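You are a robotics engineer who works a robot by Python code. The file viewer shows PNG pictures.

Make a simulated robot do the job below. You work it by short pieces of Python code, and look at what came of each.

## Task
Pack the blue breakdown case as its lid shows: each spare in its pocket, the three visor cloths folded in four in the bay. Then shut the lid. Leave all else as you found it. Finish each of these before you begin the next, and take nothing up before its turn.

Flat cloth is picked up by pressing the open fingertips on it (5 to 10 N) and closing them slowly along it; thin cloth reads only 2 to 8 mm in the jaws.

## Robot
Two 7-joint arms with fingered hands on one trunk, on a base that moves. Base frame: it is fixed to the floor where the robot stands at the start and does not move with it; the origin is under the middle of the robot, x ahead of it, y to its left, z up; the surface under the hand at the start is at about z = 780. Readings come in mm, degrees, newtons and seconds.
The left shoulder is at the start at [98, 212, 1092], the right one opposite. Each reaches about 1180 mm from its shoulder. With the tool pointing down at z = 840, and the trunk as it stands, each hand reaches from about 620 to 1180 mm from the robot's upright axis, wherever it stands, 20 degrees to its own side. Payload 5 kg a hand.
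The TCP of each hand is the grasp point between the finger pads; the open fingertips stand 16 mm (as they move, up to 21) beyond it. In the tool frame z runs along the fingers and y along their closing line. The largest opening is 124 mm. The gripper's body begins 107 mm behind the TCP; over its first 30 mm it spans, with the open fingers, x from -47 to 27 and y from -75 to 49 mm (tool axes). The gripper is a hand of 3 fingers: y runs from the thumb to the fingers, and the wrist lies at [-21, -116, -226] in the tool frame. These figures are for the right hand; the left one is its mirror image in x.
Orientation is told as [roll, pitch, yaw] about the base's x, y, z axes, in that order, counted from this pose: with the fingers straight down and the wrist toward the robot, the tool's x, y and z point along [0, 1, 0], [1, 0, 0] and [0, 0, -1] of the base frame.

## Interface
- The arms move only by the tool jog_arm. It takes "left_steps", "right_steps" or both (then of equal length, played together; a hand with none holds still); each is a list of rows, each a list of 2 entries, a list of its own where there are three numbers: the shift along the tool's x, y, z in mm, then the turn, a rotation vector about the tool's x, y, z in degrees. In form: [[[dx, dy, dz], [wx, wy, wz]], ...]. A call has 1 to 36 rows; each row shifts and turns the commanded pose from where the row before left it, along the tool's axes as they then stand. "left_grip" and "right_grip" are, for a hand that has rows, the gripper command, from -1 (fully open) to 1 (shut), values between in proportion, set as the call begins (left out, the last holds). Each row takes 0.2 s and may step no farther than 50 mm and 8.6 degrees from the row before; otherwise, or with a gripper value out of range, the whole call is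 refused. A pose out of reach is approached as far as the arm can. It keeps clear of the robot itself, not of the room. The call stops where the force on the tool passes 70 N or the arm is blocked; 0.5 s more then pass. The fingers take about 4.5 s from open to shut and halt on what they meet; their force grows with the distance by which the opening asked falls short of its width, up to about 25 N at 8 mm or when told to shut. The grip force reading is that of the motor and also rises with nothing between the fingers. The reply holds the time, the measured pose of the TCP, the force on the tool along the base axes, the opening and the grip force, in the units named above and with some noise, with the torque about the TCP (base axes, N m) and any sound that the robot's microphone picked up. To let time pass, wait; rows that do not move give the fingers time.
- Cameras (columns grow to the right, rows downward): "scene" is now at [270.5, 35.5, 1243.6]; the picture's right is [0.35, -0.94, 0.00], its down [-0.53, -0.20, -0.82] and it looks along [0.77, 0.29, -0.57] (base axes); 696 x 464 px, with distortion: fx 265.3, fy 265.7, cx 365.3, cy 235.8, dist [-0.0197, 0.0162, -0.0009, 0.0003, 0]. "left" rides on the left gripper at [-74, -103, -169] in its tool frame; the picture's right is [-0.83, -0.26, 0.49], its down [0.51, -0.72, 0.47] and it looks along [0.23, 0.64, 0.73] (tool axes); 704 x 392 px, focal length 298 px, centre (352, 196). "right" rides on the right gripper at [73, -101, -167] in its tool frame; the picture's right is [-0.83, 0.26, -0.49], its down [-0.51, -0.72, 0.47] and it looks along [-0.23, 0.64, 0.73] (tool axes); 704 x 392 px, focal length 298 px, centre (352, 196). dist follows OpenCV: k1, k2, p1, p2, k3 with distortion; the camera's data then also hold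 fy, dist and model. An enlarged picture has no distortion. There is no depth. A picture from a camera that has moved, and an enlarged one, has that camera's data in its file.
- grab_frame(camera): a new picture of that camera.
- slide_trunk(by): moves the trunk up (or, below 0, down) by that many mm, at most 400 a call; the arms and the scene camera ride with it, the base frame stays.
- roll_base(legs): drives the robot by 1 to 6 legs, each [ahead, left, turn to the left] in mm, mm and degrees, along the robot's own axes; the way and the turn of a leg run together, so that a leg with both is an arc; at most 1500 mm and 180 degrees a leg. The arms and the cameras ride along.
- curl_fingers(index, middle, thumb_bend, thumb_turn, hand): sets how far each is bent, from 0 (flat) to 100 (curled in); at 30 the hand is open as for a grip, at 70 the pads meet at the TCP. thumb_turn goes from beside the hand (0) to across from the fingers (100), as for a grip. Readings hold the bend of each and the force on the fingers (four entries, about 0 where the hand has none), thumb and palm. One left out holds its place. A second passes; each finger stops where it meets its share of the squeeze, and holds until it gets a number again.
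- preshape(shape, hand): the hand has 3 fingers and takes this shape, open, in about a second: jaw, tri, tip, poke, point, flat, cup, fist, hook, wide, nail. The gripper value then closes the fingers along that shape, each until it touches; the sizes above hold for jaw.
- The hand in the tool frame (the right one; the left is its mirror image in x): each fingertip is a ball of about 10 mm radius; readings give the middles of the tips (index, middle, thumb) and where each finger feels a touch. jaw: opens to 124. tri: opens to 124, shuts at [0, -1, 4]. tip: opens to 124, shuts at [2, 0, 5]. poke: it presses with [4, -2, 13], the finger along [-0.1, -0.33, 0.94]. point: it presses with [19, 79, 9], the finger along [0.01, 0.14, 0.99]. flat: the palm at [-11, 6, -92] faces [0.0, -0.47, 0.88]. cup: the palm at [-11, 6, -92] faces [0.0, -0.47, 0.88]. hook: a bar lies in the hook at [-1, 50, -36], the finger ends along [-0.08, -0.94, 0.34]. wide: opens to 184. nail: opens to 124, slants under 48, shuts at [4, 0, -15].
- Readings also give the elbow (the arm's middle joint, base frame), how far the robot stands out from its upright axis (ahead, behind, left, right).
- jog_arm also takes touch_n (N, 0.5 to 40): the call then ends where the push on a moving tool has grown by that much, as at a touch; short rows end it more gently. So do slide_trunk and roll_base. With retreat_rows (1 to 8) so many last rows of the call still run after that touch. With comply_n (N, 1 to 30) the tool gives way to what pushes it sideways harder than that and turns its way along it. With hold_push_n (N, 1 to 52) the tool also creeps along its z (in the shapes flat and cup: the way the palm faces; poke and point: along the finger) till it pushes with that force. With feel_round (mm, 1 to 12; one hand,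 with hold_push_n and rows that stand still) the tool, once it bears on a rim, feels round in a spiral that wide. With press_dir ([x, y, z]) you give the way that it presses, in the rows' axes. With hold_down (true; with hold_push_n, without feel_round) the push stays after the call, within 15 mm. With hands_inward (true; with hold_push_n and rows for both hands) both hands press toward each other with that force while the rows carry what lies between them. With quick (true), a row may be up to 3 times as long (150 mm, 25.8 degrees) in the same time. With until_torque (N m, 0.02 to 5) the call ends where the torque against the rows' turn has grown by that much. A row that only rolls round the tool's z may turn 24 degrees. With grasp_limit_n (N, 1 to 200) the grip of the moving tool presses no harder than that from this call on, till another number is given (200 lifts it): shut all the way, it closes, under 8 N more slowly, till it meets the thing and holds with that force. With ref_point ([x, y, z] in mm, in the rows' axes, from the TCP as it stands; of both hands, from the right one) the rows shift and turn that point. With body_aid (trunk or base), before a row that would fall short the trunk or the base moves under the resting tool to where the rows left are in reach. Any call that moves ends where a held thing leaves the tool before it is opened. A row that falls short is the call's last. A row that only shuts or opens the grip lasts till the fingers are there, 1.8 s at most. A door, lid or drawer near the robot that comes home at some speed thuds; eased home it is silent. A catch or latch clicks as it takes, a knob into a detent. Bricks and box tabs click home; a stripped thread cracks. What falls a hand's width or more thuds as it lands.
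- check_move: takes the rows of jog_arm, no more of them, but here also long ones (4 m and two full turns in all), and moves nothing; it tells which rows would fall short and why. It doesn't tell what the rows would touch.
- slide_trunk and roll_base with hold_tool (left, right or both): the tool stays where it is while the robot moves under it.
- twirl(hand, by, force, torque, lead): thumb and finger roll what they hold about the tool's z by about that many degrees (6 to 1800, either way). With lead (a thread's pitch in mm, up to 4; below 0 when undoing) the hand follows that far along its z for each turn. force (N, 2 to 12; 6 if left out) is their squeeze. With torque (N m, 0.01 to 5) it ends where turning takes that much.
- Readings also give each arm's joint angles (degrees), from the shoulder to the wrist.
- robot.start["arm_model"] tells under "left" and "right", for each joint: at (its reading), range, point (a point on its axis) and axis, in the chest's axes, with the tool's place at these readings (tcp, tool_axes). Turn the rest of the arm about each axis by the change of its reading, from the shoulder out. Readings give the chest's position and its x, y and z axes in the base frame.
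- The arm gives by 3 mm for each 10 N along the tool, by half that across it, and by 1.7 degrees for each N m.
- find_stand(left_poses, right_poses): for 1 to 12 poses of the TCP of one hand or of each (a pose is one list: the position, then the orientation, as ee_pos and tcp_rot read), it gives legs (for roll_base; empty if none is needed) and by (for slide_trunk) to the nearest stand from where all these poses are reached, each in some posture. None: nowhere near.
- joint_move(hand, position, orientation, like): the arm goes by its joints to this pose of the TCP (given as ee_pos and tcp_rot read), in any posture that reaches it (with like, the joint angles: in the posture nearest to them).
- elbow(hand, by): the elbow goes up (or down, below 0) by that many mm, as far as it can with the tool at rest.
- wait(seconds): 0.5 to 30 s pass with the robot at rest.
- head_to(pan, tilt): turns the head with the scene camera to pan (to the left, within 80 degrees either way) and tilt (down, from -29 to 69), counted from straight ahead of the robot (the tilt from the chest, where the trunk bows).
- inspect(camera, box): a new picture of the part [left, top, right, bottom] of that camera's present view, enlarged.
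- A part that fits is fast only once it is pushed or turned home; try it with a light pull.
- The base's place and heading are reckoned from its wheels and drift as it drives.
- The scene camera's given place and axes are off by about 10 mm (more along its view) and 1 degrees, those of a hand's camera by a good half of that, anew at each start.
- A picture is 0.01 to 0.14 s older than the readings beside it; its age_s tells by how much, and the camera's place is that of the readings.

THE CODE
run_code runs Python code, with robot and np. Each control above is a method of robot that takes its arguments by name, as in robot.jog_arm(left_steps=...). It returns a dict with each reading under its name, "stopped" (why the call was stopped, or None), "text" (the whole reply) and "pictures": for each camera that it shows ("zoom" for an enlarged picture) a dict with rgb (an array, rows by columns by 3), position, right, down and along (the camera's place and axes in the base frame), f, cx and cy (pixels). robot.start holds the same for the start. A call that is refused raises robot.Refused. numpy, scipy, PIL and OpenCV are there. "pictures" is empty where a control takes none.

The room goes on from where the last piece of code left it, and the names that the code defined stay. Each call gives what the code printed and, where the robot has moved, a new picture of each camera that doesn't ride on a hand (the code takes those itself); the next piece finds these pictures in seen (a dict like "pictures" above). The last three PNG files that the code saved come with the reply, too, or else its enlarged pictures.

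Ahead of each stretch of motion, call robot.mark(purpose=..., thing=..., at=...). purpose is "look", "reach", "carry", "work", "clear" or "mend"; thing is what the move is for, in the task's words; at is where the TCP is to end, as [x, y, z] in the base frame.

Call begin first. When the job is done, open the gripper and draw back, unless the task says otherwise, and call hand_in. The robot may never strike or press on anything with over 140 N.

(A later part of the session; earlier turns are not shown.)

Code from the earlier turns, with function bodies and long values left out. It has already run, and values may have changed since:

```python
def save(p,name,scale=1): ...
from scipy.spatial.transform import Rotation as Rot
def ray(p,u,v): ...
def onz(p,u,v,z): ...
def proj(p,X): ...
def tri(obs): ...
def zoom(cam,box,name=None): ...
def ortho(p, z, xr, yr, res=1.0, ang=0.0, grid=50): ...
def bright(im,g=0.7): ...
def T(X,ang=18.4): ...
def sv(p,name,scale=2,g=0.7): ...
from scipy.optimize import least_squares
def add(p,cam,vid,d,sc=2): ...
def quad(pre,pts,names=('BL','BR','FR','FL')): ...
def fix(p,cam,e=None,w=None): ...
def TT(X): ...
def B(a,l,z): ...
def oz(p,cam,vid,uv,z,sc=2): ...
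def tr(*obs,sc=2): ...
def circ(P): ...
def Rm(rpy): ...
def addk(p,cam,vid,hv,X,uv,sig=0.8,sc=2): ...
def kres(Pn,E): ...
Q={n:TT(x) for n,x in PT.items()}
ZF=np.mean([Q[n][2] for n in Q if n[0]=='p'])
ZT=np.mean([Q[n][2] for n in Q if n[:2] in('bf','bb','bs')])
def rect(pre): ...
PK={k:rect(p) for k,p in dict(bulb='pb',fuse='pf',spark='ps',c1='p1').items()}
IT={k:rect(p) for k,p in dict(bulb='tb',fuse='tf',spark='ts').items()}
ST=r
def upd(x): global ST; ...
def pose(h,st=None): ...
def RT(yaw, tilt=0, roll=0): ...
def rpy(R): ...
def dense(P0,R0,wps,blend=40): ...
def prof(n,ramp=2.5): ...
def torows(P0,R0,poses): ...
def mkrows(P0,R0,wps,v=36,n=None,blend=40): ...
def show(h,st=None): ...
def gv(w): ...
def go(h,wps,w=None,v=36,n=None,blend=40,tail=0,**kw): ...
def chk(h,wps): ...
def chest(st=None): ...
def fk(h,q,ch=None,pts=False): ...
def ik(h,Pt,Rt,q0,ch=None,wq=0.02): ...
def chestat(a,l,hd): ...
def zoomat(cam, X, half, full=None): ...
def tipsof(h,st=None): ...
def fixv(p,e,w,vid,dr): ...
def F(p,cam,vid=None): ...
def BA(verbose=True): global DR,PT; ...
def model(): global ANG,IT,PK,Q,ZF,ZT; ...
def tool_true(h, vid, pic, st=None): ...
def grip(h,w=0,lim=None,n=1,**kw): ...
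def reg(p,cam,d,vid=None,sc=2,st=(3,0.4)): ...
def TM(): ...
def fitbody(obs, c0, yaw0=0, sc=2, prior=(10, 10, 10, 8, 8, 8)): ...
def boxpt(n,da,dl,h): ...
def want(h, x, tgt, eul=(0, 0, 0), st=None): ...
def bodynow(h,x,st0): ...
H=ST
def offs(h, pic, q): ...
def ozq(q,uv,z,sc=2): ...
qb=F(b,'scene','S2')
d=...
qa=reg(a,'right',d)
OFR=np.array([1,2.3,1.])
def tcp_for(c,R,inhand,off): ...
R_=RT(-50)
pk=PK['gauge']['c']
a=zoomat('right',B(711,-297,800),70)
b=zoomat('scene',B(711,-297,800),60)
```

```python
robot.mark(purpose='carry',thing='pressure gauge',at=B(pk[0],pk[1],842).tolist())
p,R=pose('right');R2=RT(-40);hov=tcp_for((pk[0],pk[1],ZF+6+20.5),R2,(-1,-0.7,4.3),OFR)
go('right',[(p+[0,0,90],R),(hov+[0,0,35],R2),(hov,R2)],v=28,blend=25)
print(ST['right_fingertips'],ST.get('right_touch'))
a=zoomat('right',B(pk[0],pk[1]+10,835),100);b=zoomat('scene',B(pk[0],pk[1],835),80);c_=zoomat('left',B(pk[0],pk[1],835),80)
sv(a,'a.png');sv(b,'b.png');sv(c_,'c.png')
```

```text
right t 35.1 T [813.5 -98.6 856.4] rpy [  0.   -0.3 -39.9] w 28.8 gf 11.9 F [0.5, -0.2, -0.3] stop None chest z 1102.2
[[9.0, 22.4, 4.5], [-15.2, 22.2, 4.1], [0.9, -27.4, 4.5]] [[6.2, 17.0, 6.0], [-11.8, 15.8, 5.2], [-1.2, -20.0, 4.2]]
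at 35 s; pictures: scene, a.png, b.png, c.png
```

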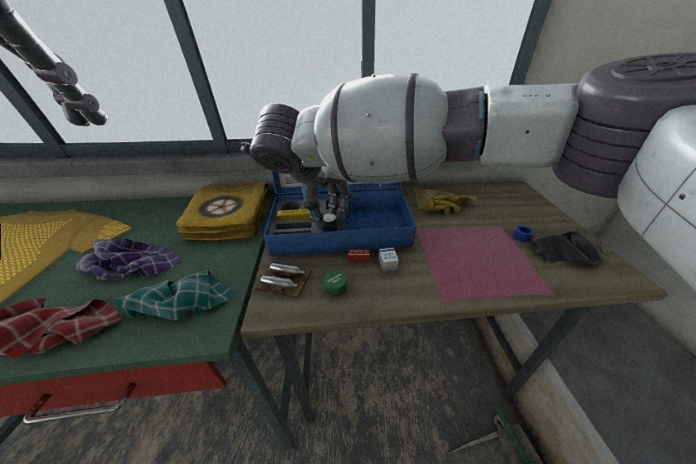

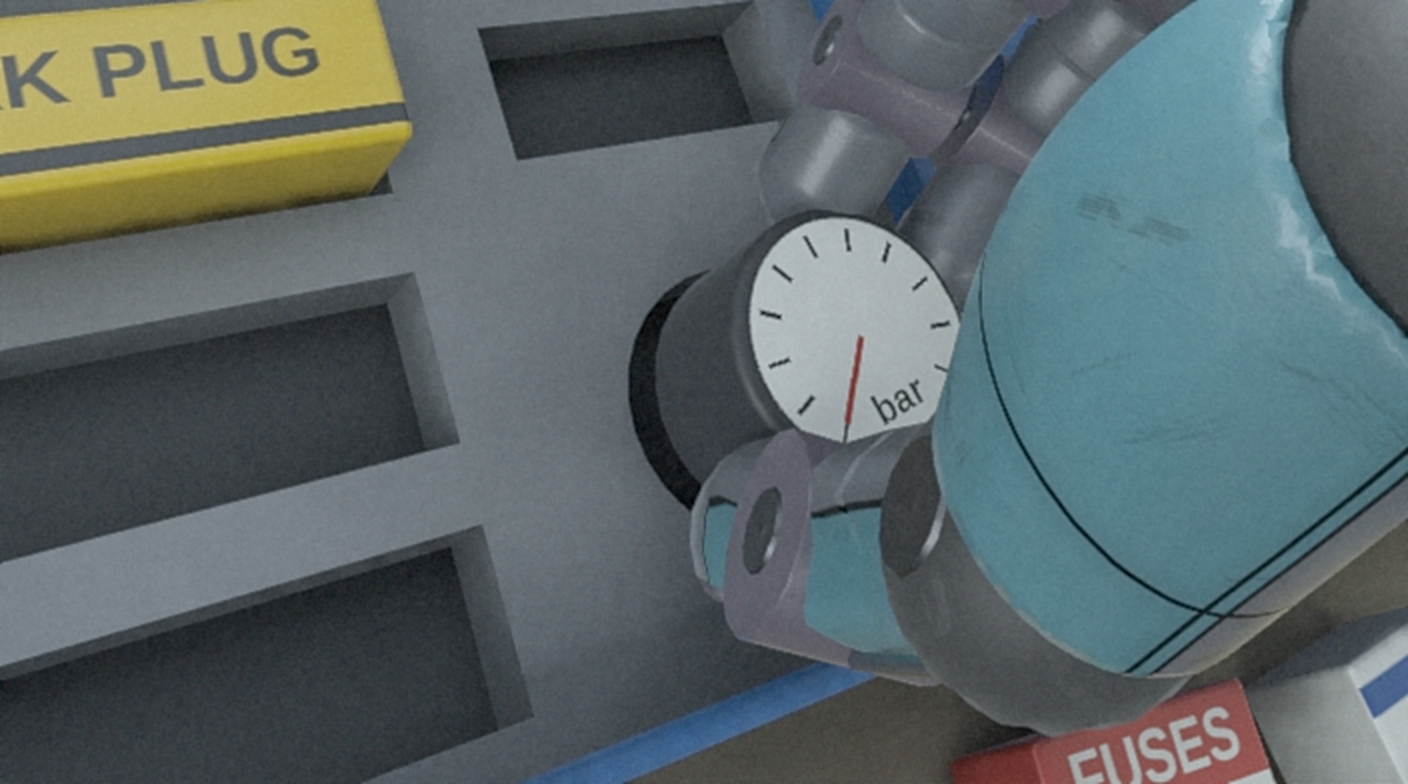

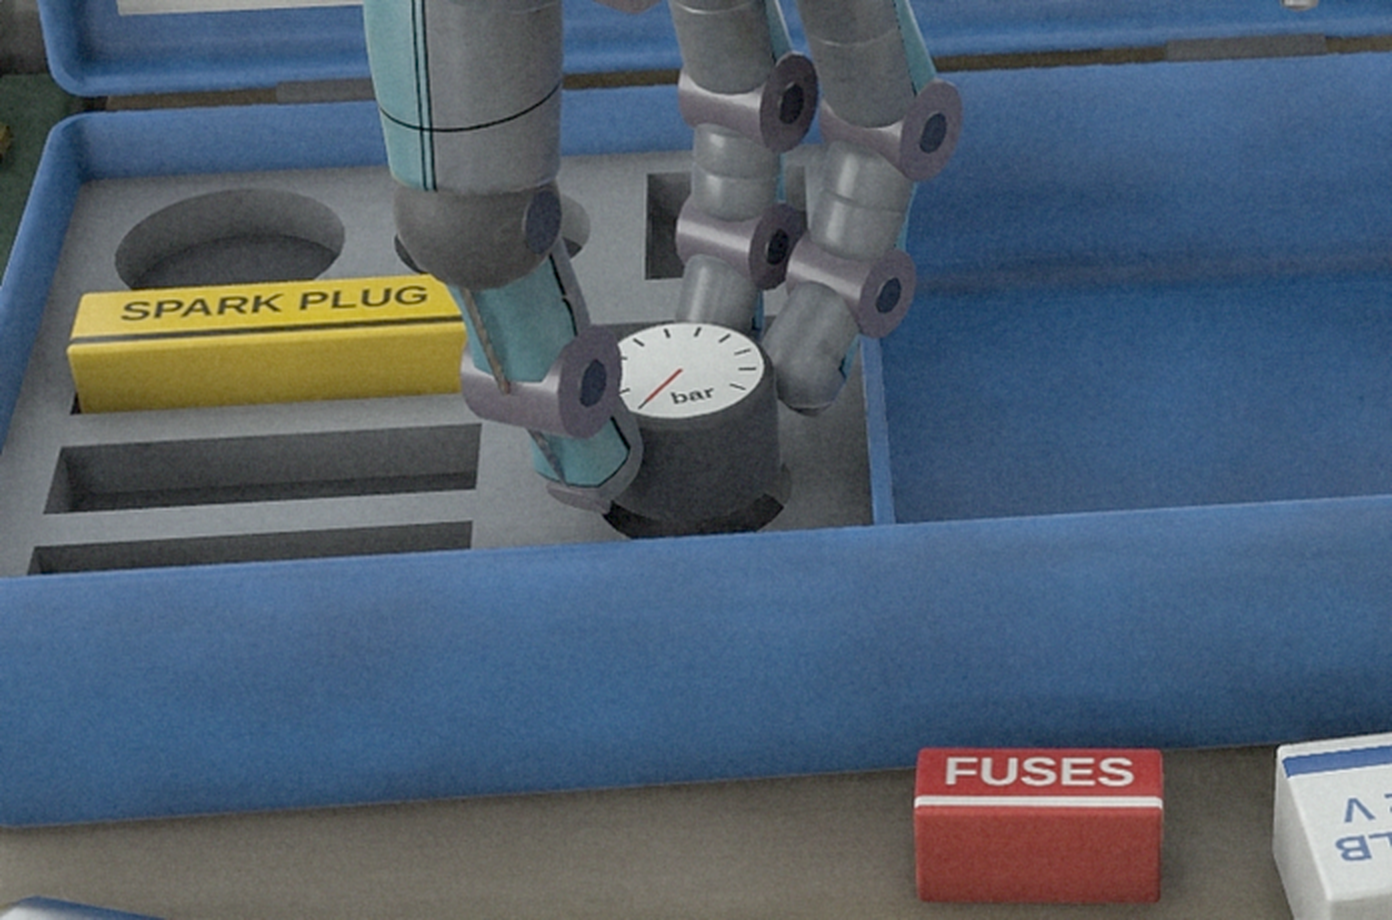

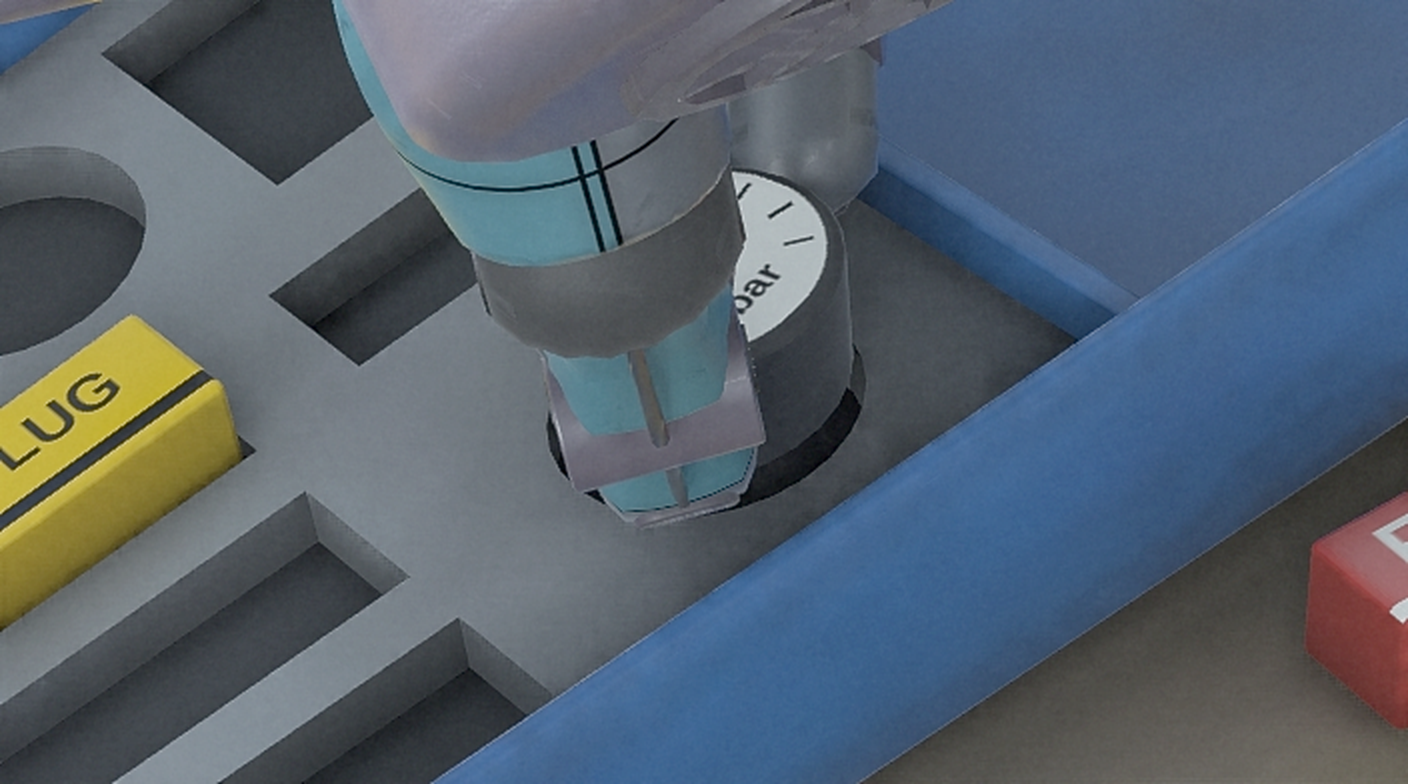

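```python
def fitcyl(obs,c0,sc=2,prior=(10,10,10,5,5)):
    # obs: (registered pic, radius, height over the base, [uv...]); radius 0 = a centre point
    def f(x):
        R=TM()@Rot.from_euler('xy',x[3:5],degrees=True).as_matrix();c=B(*x[:3]);out=[]
        for q,r,h,uvs in obs:
            for uv in uvs:
                o,d=ray(q,(uv[0]+.5)/sc,(uv[1]+.5)/sc);o=R.T@(o-c);d=R.T@d;X=o+d*(h-o[2])/d[2]
                out+=list(X[:2]/0.2) if r==0 else [(np.hypot(X[0],X[1])-r)/0.3]
        return np.r_[out,(x-np.r_[c0,0,0])/np.array(prior)]
    s=least_squares(f,np.r_[c0,0,0],loss='soft_l1',f_scale=1.5);print('cyl',s.x.round(2).tolist(),'res',s.fun[:-5].round(1));return np.r_[s.x,0]
qa=reg(a,'right',dict(pfBL=(478,28),pfFL=(517,159),psFR=(393,192),p1BR=(415,272),p1FR=(460,443),p2BR=(483,525),pfBR=(753,1)))
qb=reg(b,'scene',dict(p1BL=(62,448),p1BR=(481,423),p1FR=(476,488),p1FL=(44,514),p2BR=(473,521),p2BL=(33,547),pbBL=(647,174),pbFL=(645,279)),'S2',st=(1,.1))
qc=reg(c_,'left',dict(pbBL=(101,53),pbFL=(277,185),pfBL=(269,296),pfFL=(359,366),p1BR=(306,491),p1FR=(410,577),p2BR=(460,618),psFR=(256,451)),'L2',st=(1,.1))
offs('right',a,qa)
x=fitcyl([(qa,0,25.5,[(861,337)]),(qb,0,25.5,[(681,371)]),(qa,17.7,25.5,[(750,315),(835,217),(790,418),(945,295)]),(qb,17.7,25.5,[(690,322),(764,365),(670,418)]),(qc,17.7,25.5,[(828,243),(790,315),(780,184)]),
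 (qa,19.5,0,[(655,385),(668,435),(695,480),(667,315)]),(qb,19.5,0,[(690,523),(735,513),(650,515)]),(qc,19.5,0,[(850,385),(815,432),(765,466)])],[814,-97,832])
print(pk,circ([ozq(qa,u,ZF) for u in [(628,390),(645,457),(690,510),(645,317),(705,271)]]),circ([ozq(qc,u,ZF) for u in [(546,432),(567,478),(866,382),(835,455),(750,502)]]))
```

```text
reg right [0.5, 4.09, 3.92, 0.21, 0.21, -0.08] max px 1.9
reg scene [-0.35, -0.07, 0.05, 0.01, 0.01, -0.03] max px 0.7
reg left [0.03, 0.07, 0.04, -0.0, 0.0, -0.05] max px 1.0
tool offset [0.7 4.6 3.3]
cyl [813.44, -96.41, 832.87, 1.19, -0.44] res [-1.2  0.2 -3.2 -0.1 -0.9 -0.9 -0.5 -1.7  0.3 -1.3 -0.4 -1.2 -2.6 -0.5 -0.8 -1.  -0.1  0.2  0.7  0.1 -4.4  0.8 -1.5 -1.3]
[814.2 -97.  826.7] (array([814. , -96.8]), np.float64(41.6), np.float64(0.1)) (array([814.5, -97.4]), np.float64(42.4), np.float64(0.4))
at 35 s; pictures: none, as the robot has not moved
```

```python
def insert(h,x,tgt,zend,eul=(0,0,0),zmid=829.5,tol=0.9):
    global H
    H=ST
    go(h,[want(h,x,(tgt[0],tgt[1],zmid),eul,st=H)],n=2)
    bn=bodynow(h,x,H);print('mid',bn)
    if np.abs(bn[:2]-tgt[:2]).max()<tol+0.6:
        go(h,[want(h,x,(tgt[0],tgt[1],zend),eul,st=H)],n=4,touch_n=3)
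        bn=bodynow(h,x,H);print('end',bn,ST[h+'_finger forces'])
    return bn
bn=insert('right',x,np.array([814.1,-96.9]),817)
b=zoomat('scene',B(pk[0],pk[1],835),80);a=zoomat('right',B(pk[0],pk[1]+10,835),100);sv(a,'a.png');sv(b,'b.png')
```

```text
right t 35.9 T [814.7 -98.  853.3] rpy [ -1.1  -0.4 -39.9] w 28.8 gf 12.6 F [0.1, -0.4, -0.5] stop None chest z 1102.1
mid [814.5 -96.2 829.7   0.3   0.2  -0. ]
right t 37.3 T [814.5 -99.7 842.7] rpy [ -1.2  -1.  -39.9] w 28.7 gf 12.1 F [0.5, -0.5, 0.6] stop stopped in row 4 (right hand): the force on the tool changed by as much as was asked; the commanded pose now lies on the row's line, as far along as the tool got chest z 1102.2
['time_s: 37.3', "right joints allow a turn about the tool's z of: [270.0, -90.0]", 'stops so far: 1', "stopped in row 4 (right hand): the force on the tool changed by as much as was asked; the commanded pose now lies on the row's line, as far along as the tool got"]
end [814.3 -98.  819.1  -0.2  -0.2  -0. ] [8.4, 3.6, 0.0, 0.0, 12.4, 0.0]
at 37 s; pictures: scene, a.png, b.png
```

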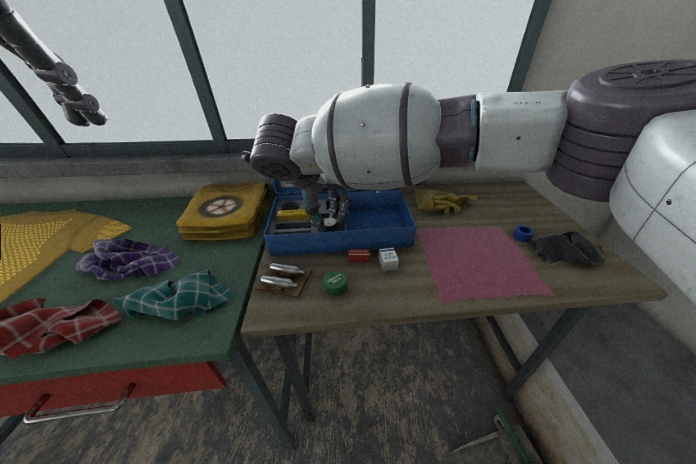

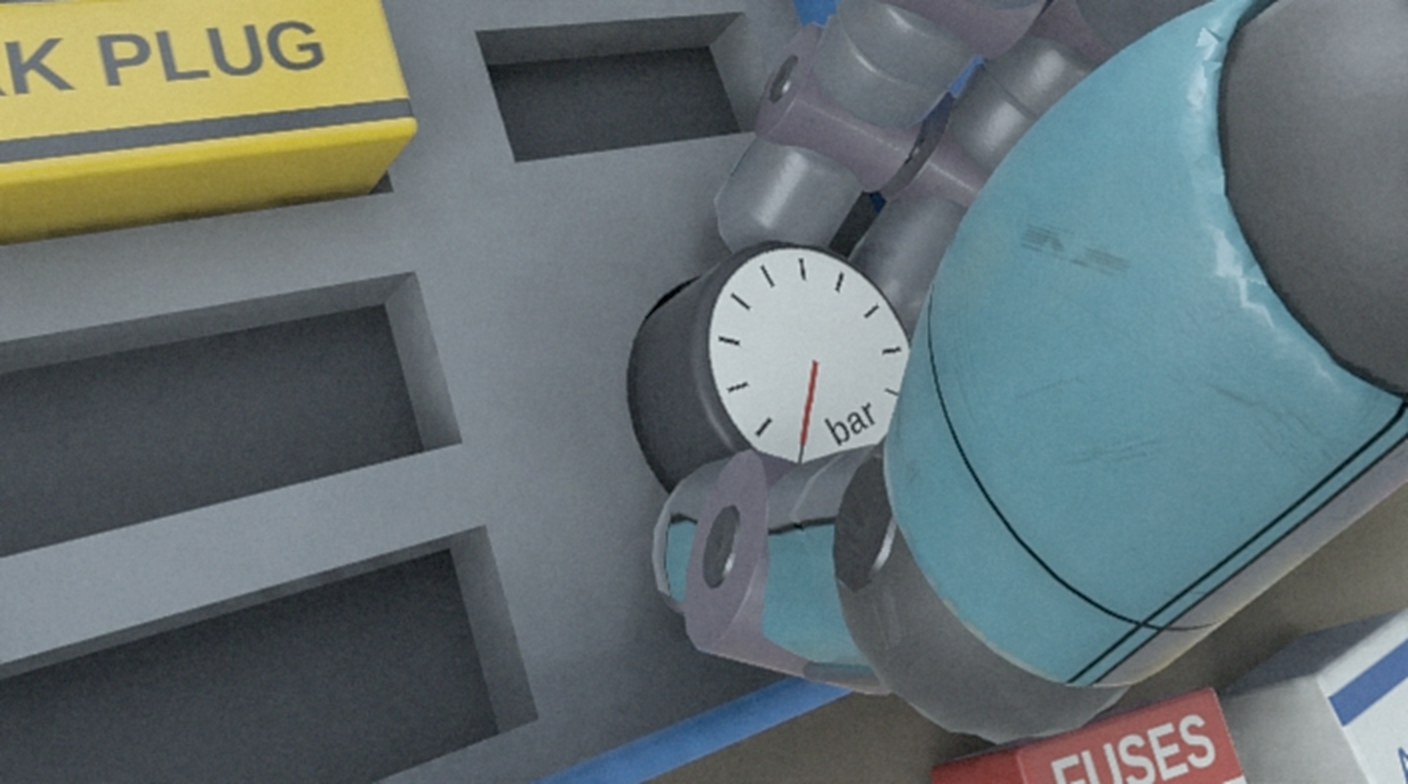

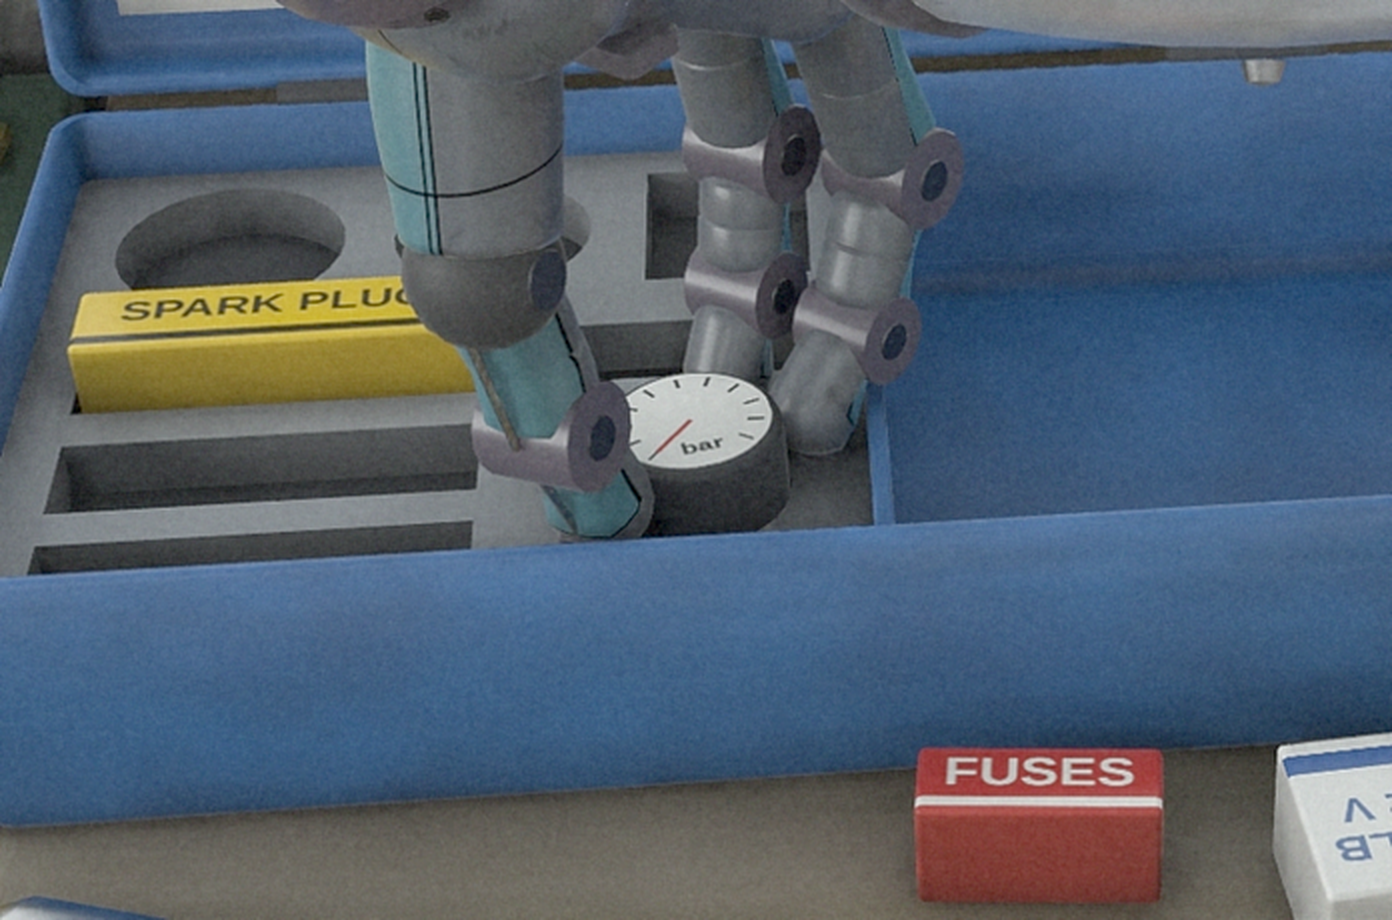

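```python
robot.mark(purpose='clear',thing='pressure gauge',at=B(814,-99,900).tolist())
grip('right',39)
Z=[[0,0,0],[0,0,0]]
def plan2(wl,wr,v=36,dl=0,dr=0,n=None,blend=40):
    rl=[Z]*dl+mkrows(*pose('left'),wl,v,n,blend) if wl else []
    rr=[Z]*dr+mkrows(*pose('right'),wr,v,n,blend) if wr else []
    m=max(len(rl),len(rr));return rl+[Z]*(m-len(rl)),rr+[Z]*(m-len(rr))
def run2(rl,rr,wl=None,wr=None,**kw):
    for i in range(0,len(rl),36):
        a=dict(left_steps=rl[i:i+36],right_steps=rr[i:i+36])
        if wl is not None:a['left_grip']=gv(wl)
        if wr is not None:a['right_grip']=gv(wr)
        x=upd(robot.jog_arm(**a,**kw))
        if x['stopped']: print(x['stopped']);break
    show('left');show('right');return x
t=IT['tape']['c'];p,R=pose('right')
wl=[(B(700,-150,1000),RT(-45)),(B(t[0],t[1],900),RT(-70)),(B(t[0],t[1],838),RT(-70))]
wr=[(p+[0,0,70],R),(B(700,-450,1030),RT(-30)),(B(590,-750,1100),RT(-25))]
rl,rr=plan2(wl,wr,v=40,dl=8)
print(len(rl));print(robot.check_move(left_steps=rl[:36],right_steps=rr[:36])['text'])
```

```text
right t 38.8 T [814.2 -99.  843.1] rpy [ -1.2  -1.1 -39.8] w 39.8 gf 0.0 F [-0.8, 1.8, 1.9] stop None chest z 1102.2
  tips [[8.7, 28.6, 4.9], [-15.4, 28.3, 3.7], [0.3, -31.3, 3.1]] [0.0, 2.8, 0.0, 0.1, 0.0, 0.1]
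34
every row is in reach
left fingertips at the last pose, as now bent (base frame): [[931.0, -489.0, 834.0], [953.0, -476.0, 833.0], [861.0, -364.0, 836.0]]
right fingertips at the last pose, as now bent (base frame): [[773.0, -598.0, 1093.0], [767.0, -621.0, 1094.0], [711.0, -594.0, 1094.0]]
at 39 s; pictures: scene
```

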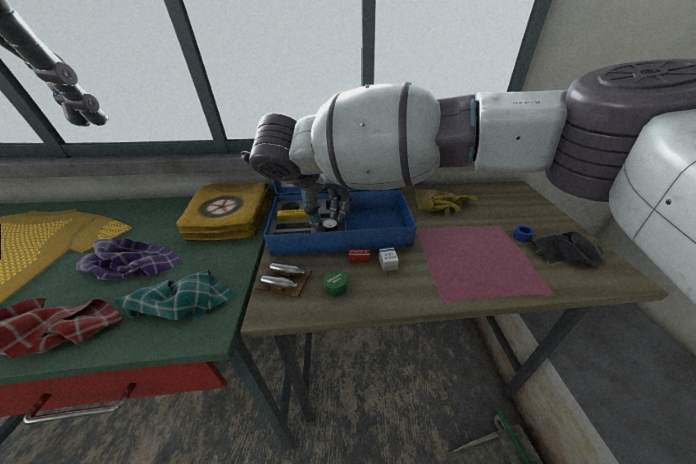

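```python
robot.mark(purpose='reach',thing='tape roll',at=B(t[0],t[1],803).tolist())
run2(rl,rr,wl=58)
print(ST['left_fingertips'],ST['left_joint angles'],ST['left_elbow'])
a=zoomat('left',B(t[0],t[1],805),100);b=zoomat('scene',B(t[0],t[1],815),80);c_=zoomat('scene',B(850,-60,830),80)
sv(a,'a.png');sv(b,'b.png');sv(c_,'c.png')
```

```text
left t 46.0 T [ 782.4 -614.6  837.6] rpy [ -0.1  -0.1 -69.9] w 58.2 gf 0.0 F [0.2, -0.2, 0.2] stop None chest z 1102.5
right t 46.0 T [ 590.2 -751.6 1097.7] rpy [  0.1   0.1 -25.4] w 38.9 gf 0.1 F [0.4, -0.3, 0.2] stop None chest z 1102.5
[[-7.6, 37.8, 4.8], [16.2, 39.2, 5.3], [0.7, -38.6, 3.7]] [122.2, -16.5, -86.3, 41.6, 89.1, -53.6, -8.2] [546.0, 2.2, 1063.0]
at 46 s; pictures: scene, a.png, b.png, c.png
```

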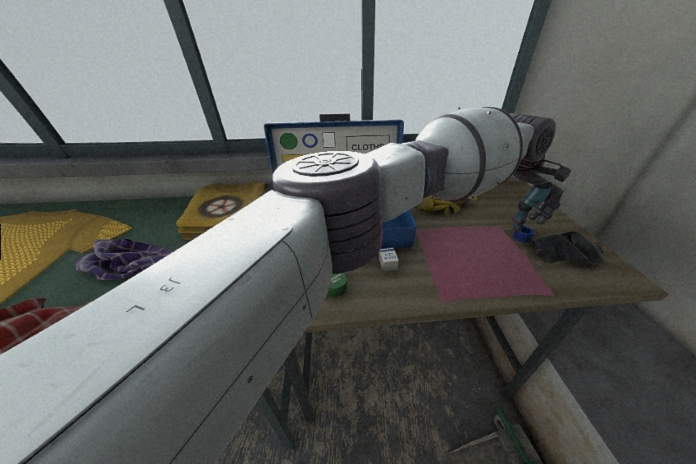

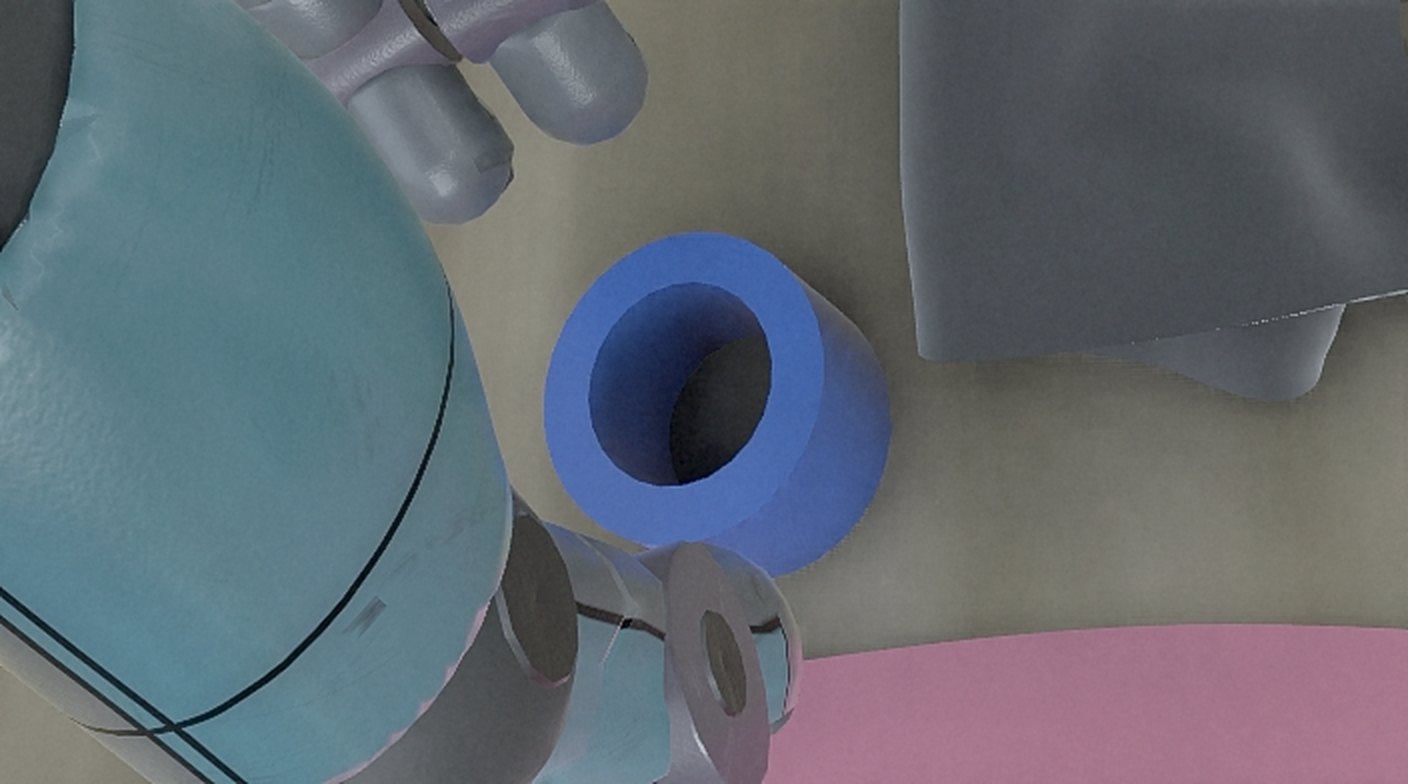

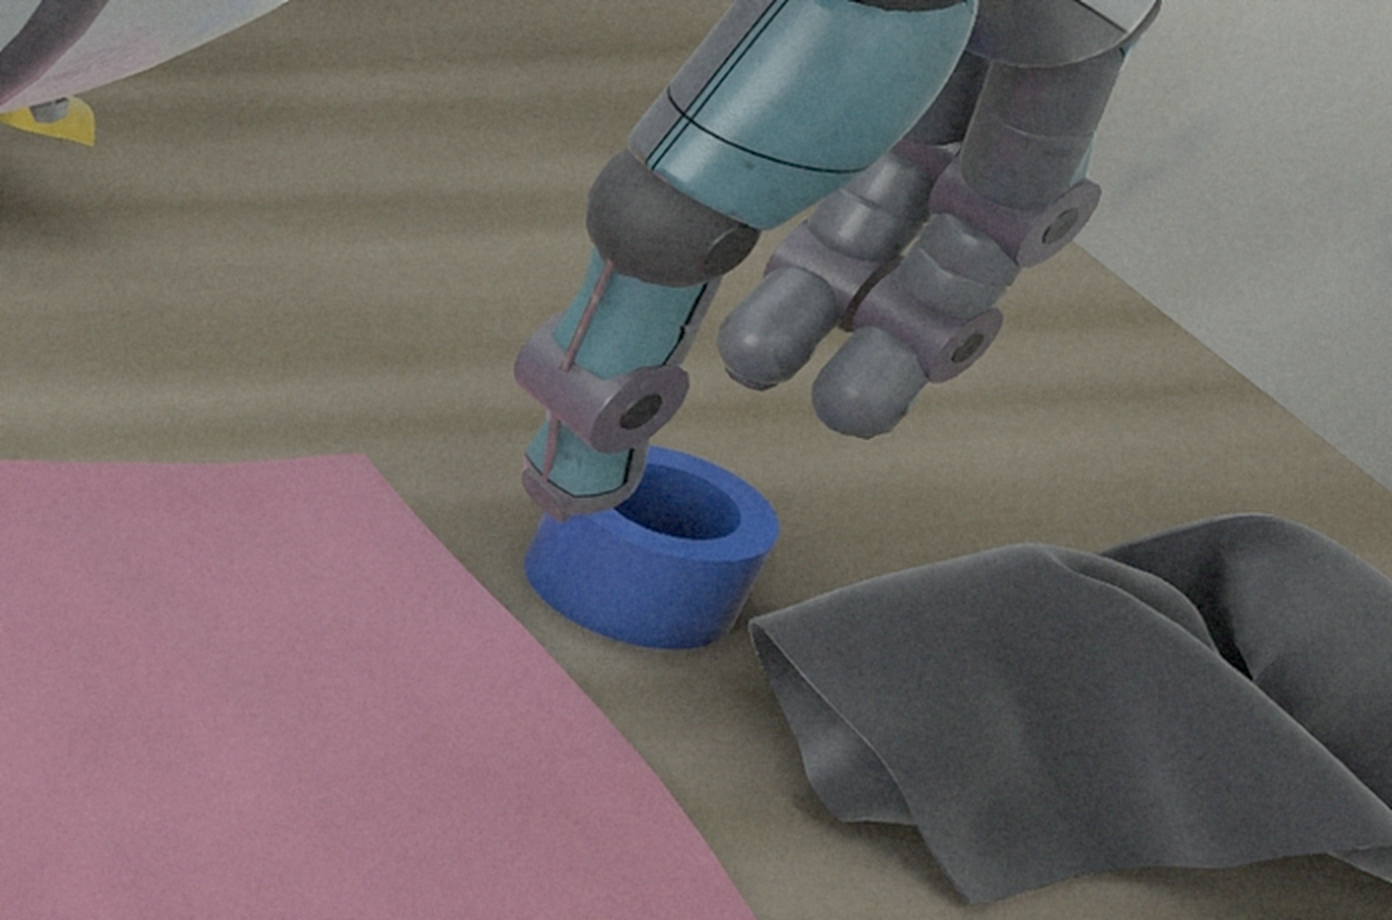

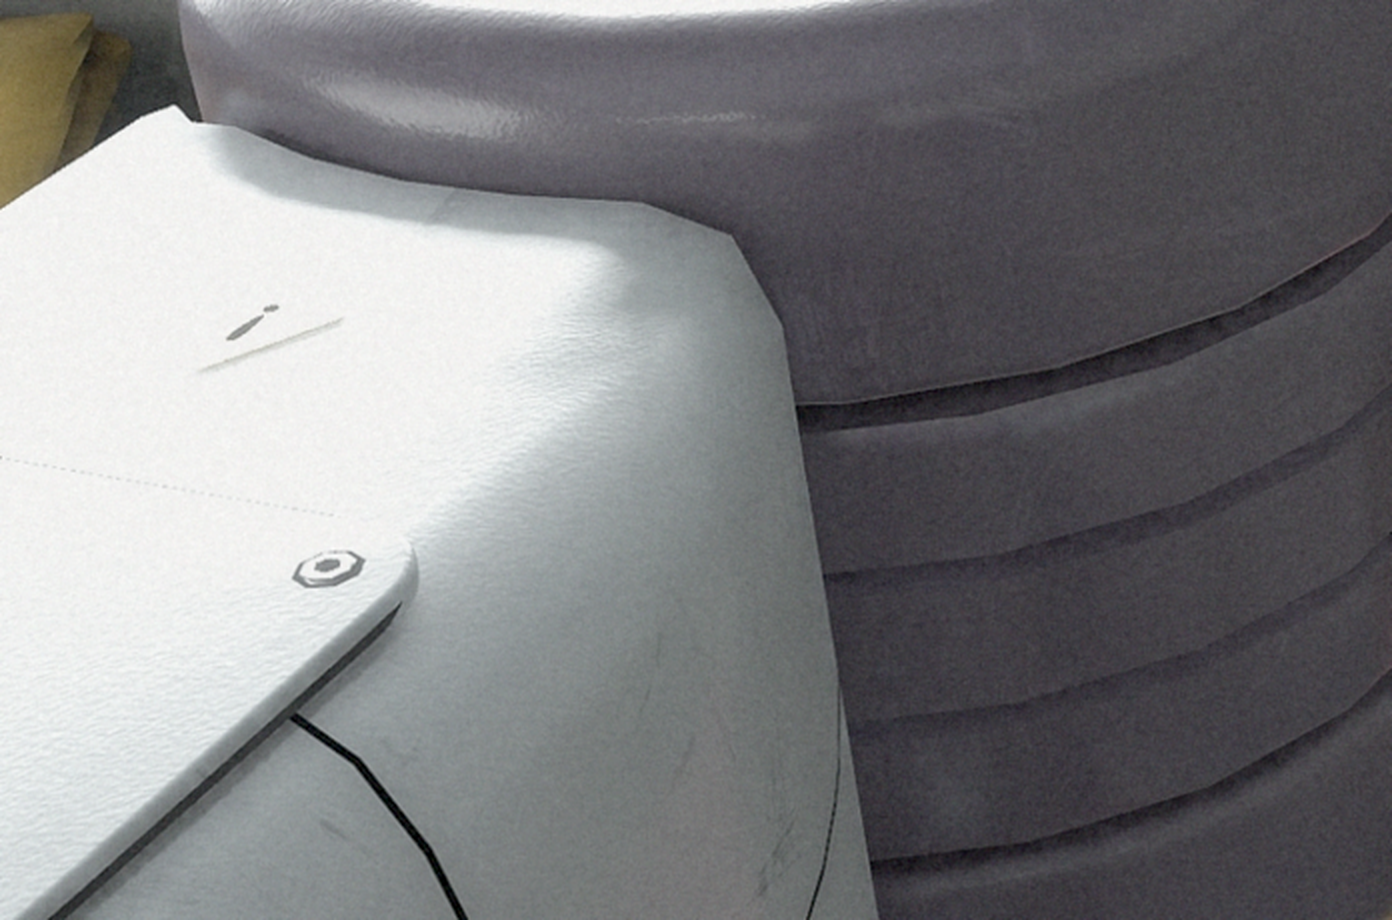

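```python
qa=F(a,'left');qb=F(b,'scene','S2')
oa=[(qa,22.4,25,[(545,410),(575,305),(705,232),(800,280),(824,375),(770,495),(600,525)]),(qa,22.4,0,[(891,420),(862,522),(785,574),(870,345)])]
ob=[(qb,22.4,25,[(779,525),(725,561),(735,477),(665,448)]),(qb,22.4,0,[(526,566),(570,617),(675,649),(725,633)])]
x=fitcyl(oa+ob,[783,-613,779],prior=(10,10,10,.3,.3))
for z in (800,804,808): print(z,circ([ozq(qa,u,z) for u in oa[0][3]]),circ([ozq(qb,u,z) for u in ob[0][3]]))
for z in (775,779,783): print(z,circ([ozq(qa,u,z) for u in oa[1][3]]),circ([ozq(qb,u,z) for u in ob[1][3]]))
tl=tipsof('left')
print(tr((b,'scene','S2',(863,390)),(a,'left',None,(582,80))),TT(tl[0]));print(tr((b,'scene','S2',(765,342)),(a,'left',None,(447,160))),TT(tl[1]))
print(proj(qa,tl)*2,proj(qb,tl)*2)
```

```text
cyl [789.24, -617.65, 773.72, 0.32, 0.05] res [ 7.1  6.9  1.2 -0.  -1.1  0.2  6.4  0.   4.5  4.3 -1.5  2.1  0.8 -1.5 -1.  -4.9 -4.1  1.2  0.7]
800 (array([ 789.9, -617.2]), np.float64(46.3), np.float64(0.3)) (array([ 787.1, -616.6]), np.float64(44.1), np.float64(0.4))
804 (array([ 787.8, -615.8]), np.float64(45.4), np.float64(0.3)) (array([ 782.2, -612.1]), np.float64(43.7), np.float64(0.4))
808 (array([ 785.7, -614.5]), np.float64(44.5), np.float64(0.2)) (array([ 777.3, -607.5]), np.float64(43.3), np.float64(0.4))
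775 (array([ 788.4, -615.8]), np.float64(44.4), np.float64(0.3)) (array([ 787.1, -617.1]), np.float64(43.5), np.float64(0.3))
779 (array([ 786.6, -614.6]), np.float64(43.6), np.float64(0.3)) (array([ 782.5, -612.8]), np.float64(43.1), np.float64(0.3))
783 (array([ 784.7, -613.4]), np.float64(42.8), np.float64(0.3)) (array([ 777.9, -608.5]), np.float64(42.7), np.float64(0.3))
(array([ 794.6, -657.9,  822.6]), [0.4, 0.4]) [ 788.3 -652.7  832.9]
(array([ 820.5, -651.7,  819.1]), [1.1, 1.1]) [ 811.1 -645.8  832.3]
[[584.5  71.9]
 [451.3 146.7]
 [695.2 615.6]] [[876.6 369.4]
 [783.8 315.8]
 [603.6 434.5]]
at 46 s; pictures: none, as the robot has not moved
```

```python
R_=RT(-70)
go('left',[(tcp_for((786.4,-615,800),R_,(1.5,0.5,4.5),np.zeros(3)),R_)],v=12)
grip('left',0,10,n=2);print(ST.get('left_touch'))
a=zoomat('left',B(t[0],t[1],805),70);b=zoomat('scene',B(t[0],t[1],800),60)
sv(a,'a.png');sv(b,'b.png')
```

```text
left t 47.8 T [ 785.5 -614.3  805.3] rpy [  0.1   0.2 -70.2] w 58.2 gf 0.1 F [0.5, 0.0, -0.4] stop None chest z 1102.5
left t 49.9 T [ 785.6 -614.1  805.4] rpy [  0.    0.1 -70.2] w 34.9 gf 7.4 F [0.4, -0.2, 0.2] stop None chest z 1102.5
  tips [[-8.5, 27.7, 5.2], [16.6, 23.7, 4.8], [0.4, -30.3, 4.0]] [4.2, 1.6, 0.0, 0.1, 6.0, 0.0]
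[[-7.3, 21.2, 4.3], [12.7, 16.8, 5.2], [-0.1, -21.4, 4.5]]
at 50 s; pictures: scene, a.png, b.png
```

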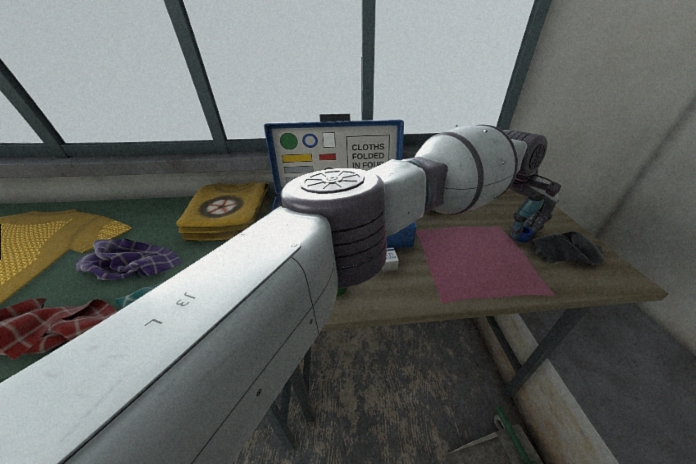

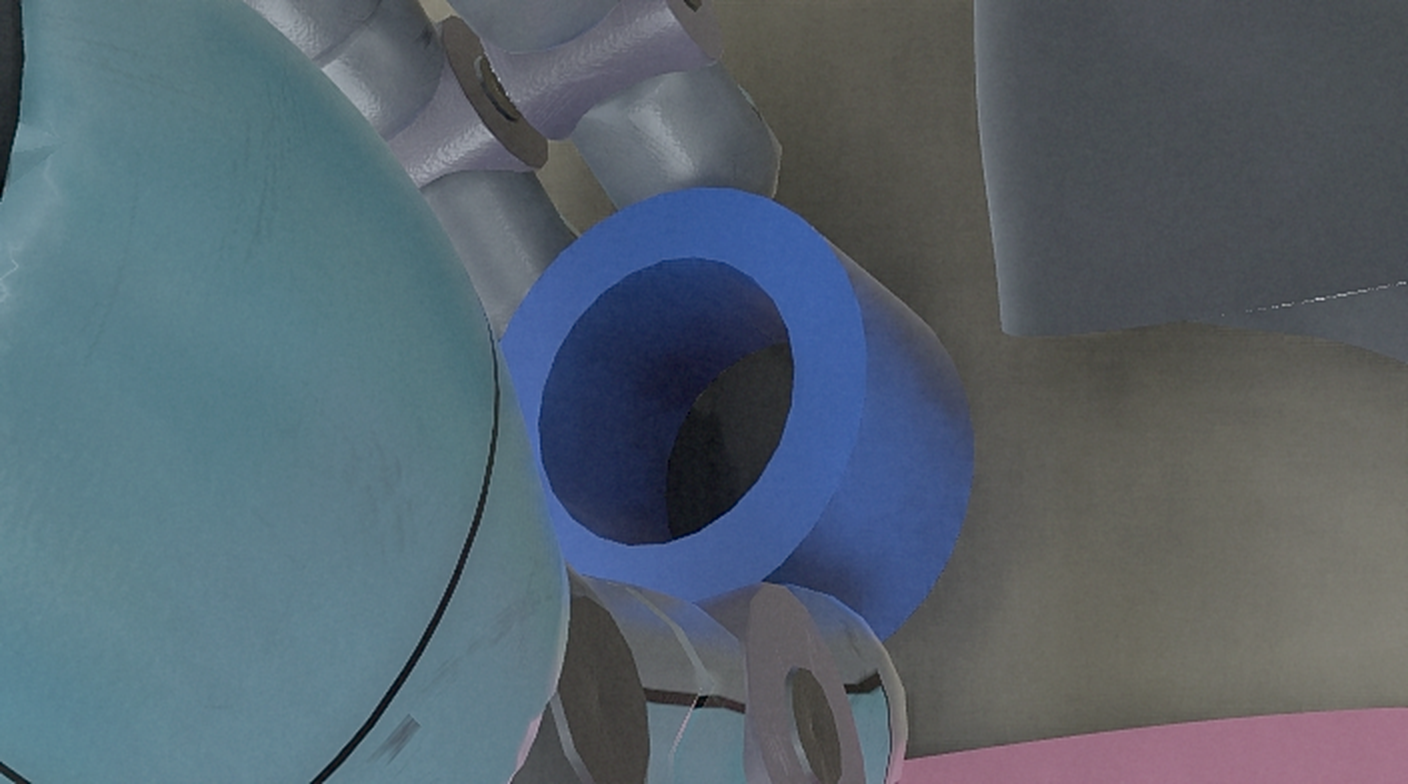

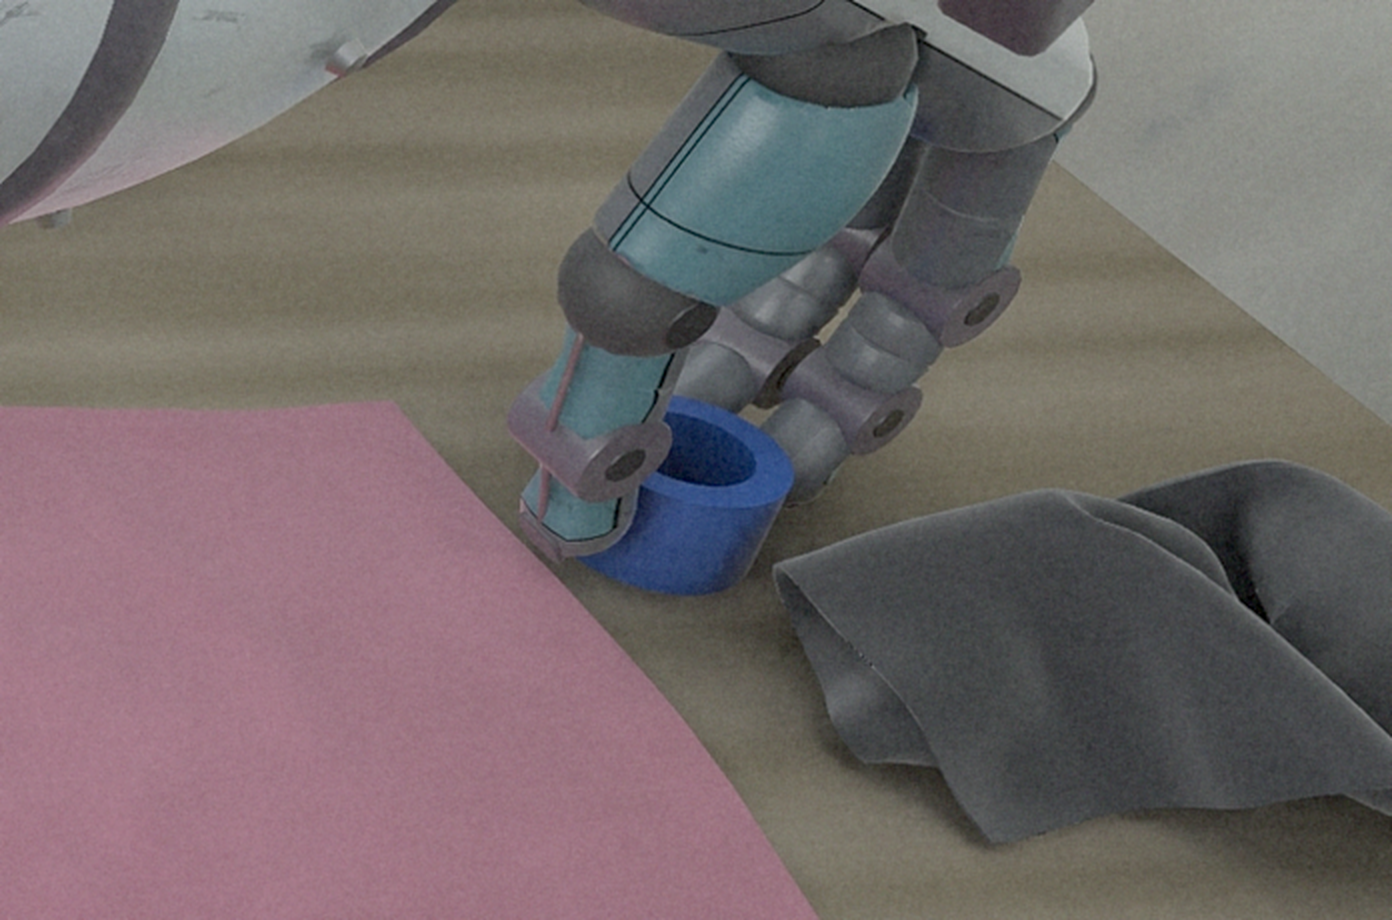

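```python
pk=PK['tape']['c']
robot.mark(purpose='carry',thing='tape roll',at=B(pk[0],pk[1],843).tolist())
p,R=pose('left');R2=RT(-90);hov=tcp_for((pk[0],pk[1],ZF+9+20.5),R2,(-0.5,0,4.5),np.zeros(3))
go('left',[(p+[0,0,100],R),(B(860,-250,910),RT(-85)),(hov+[0,0,42],R2),(hov,R2)],v=36,blend=35)
print(ST['left_fingertips'],ST.get('left_touch'),ST['left_joint angles'])
a=zoomat('left',B(pk[0]-15,pk[1],835),110);b=zoomat('scene',B(pk[0],pk[1],835),80)
sv(a,'a.png');sv(b,'b.png')
```

```text
left t 54.9 T [925.  -49.1 861.3] rpy [  0.3   0.1 -89.9] w 34.9 gf 6.5 F [0.2, -0.1, -0.4] stop None chest z 1102.4
[[-8.5, 27.7, 5.2], [15.0, 24.2, 4.8], [-1.1, -29.4, 4.1]] [[-7.0, 21.6, 5.6], [11.9, 16.9, 5.1], [-1.2, -21.3, 3.7]] [118.3, 30.0, -73.7, 57.0, 109.4, -77.6, -61.1]
at 55 s; pictures: scene, a.png, b.png
```

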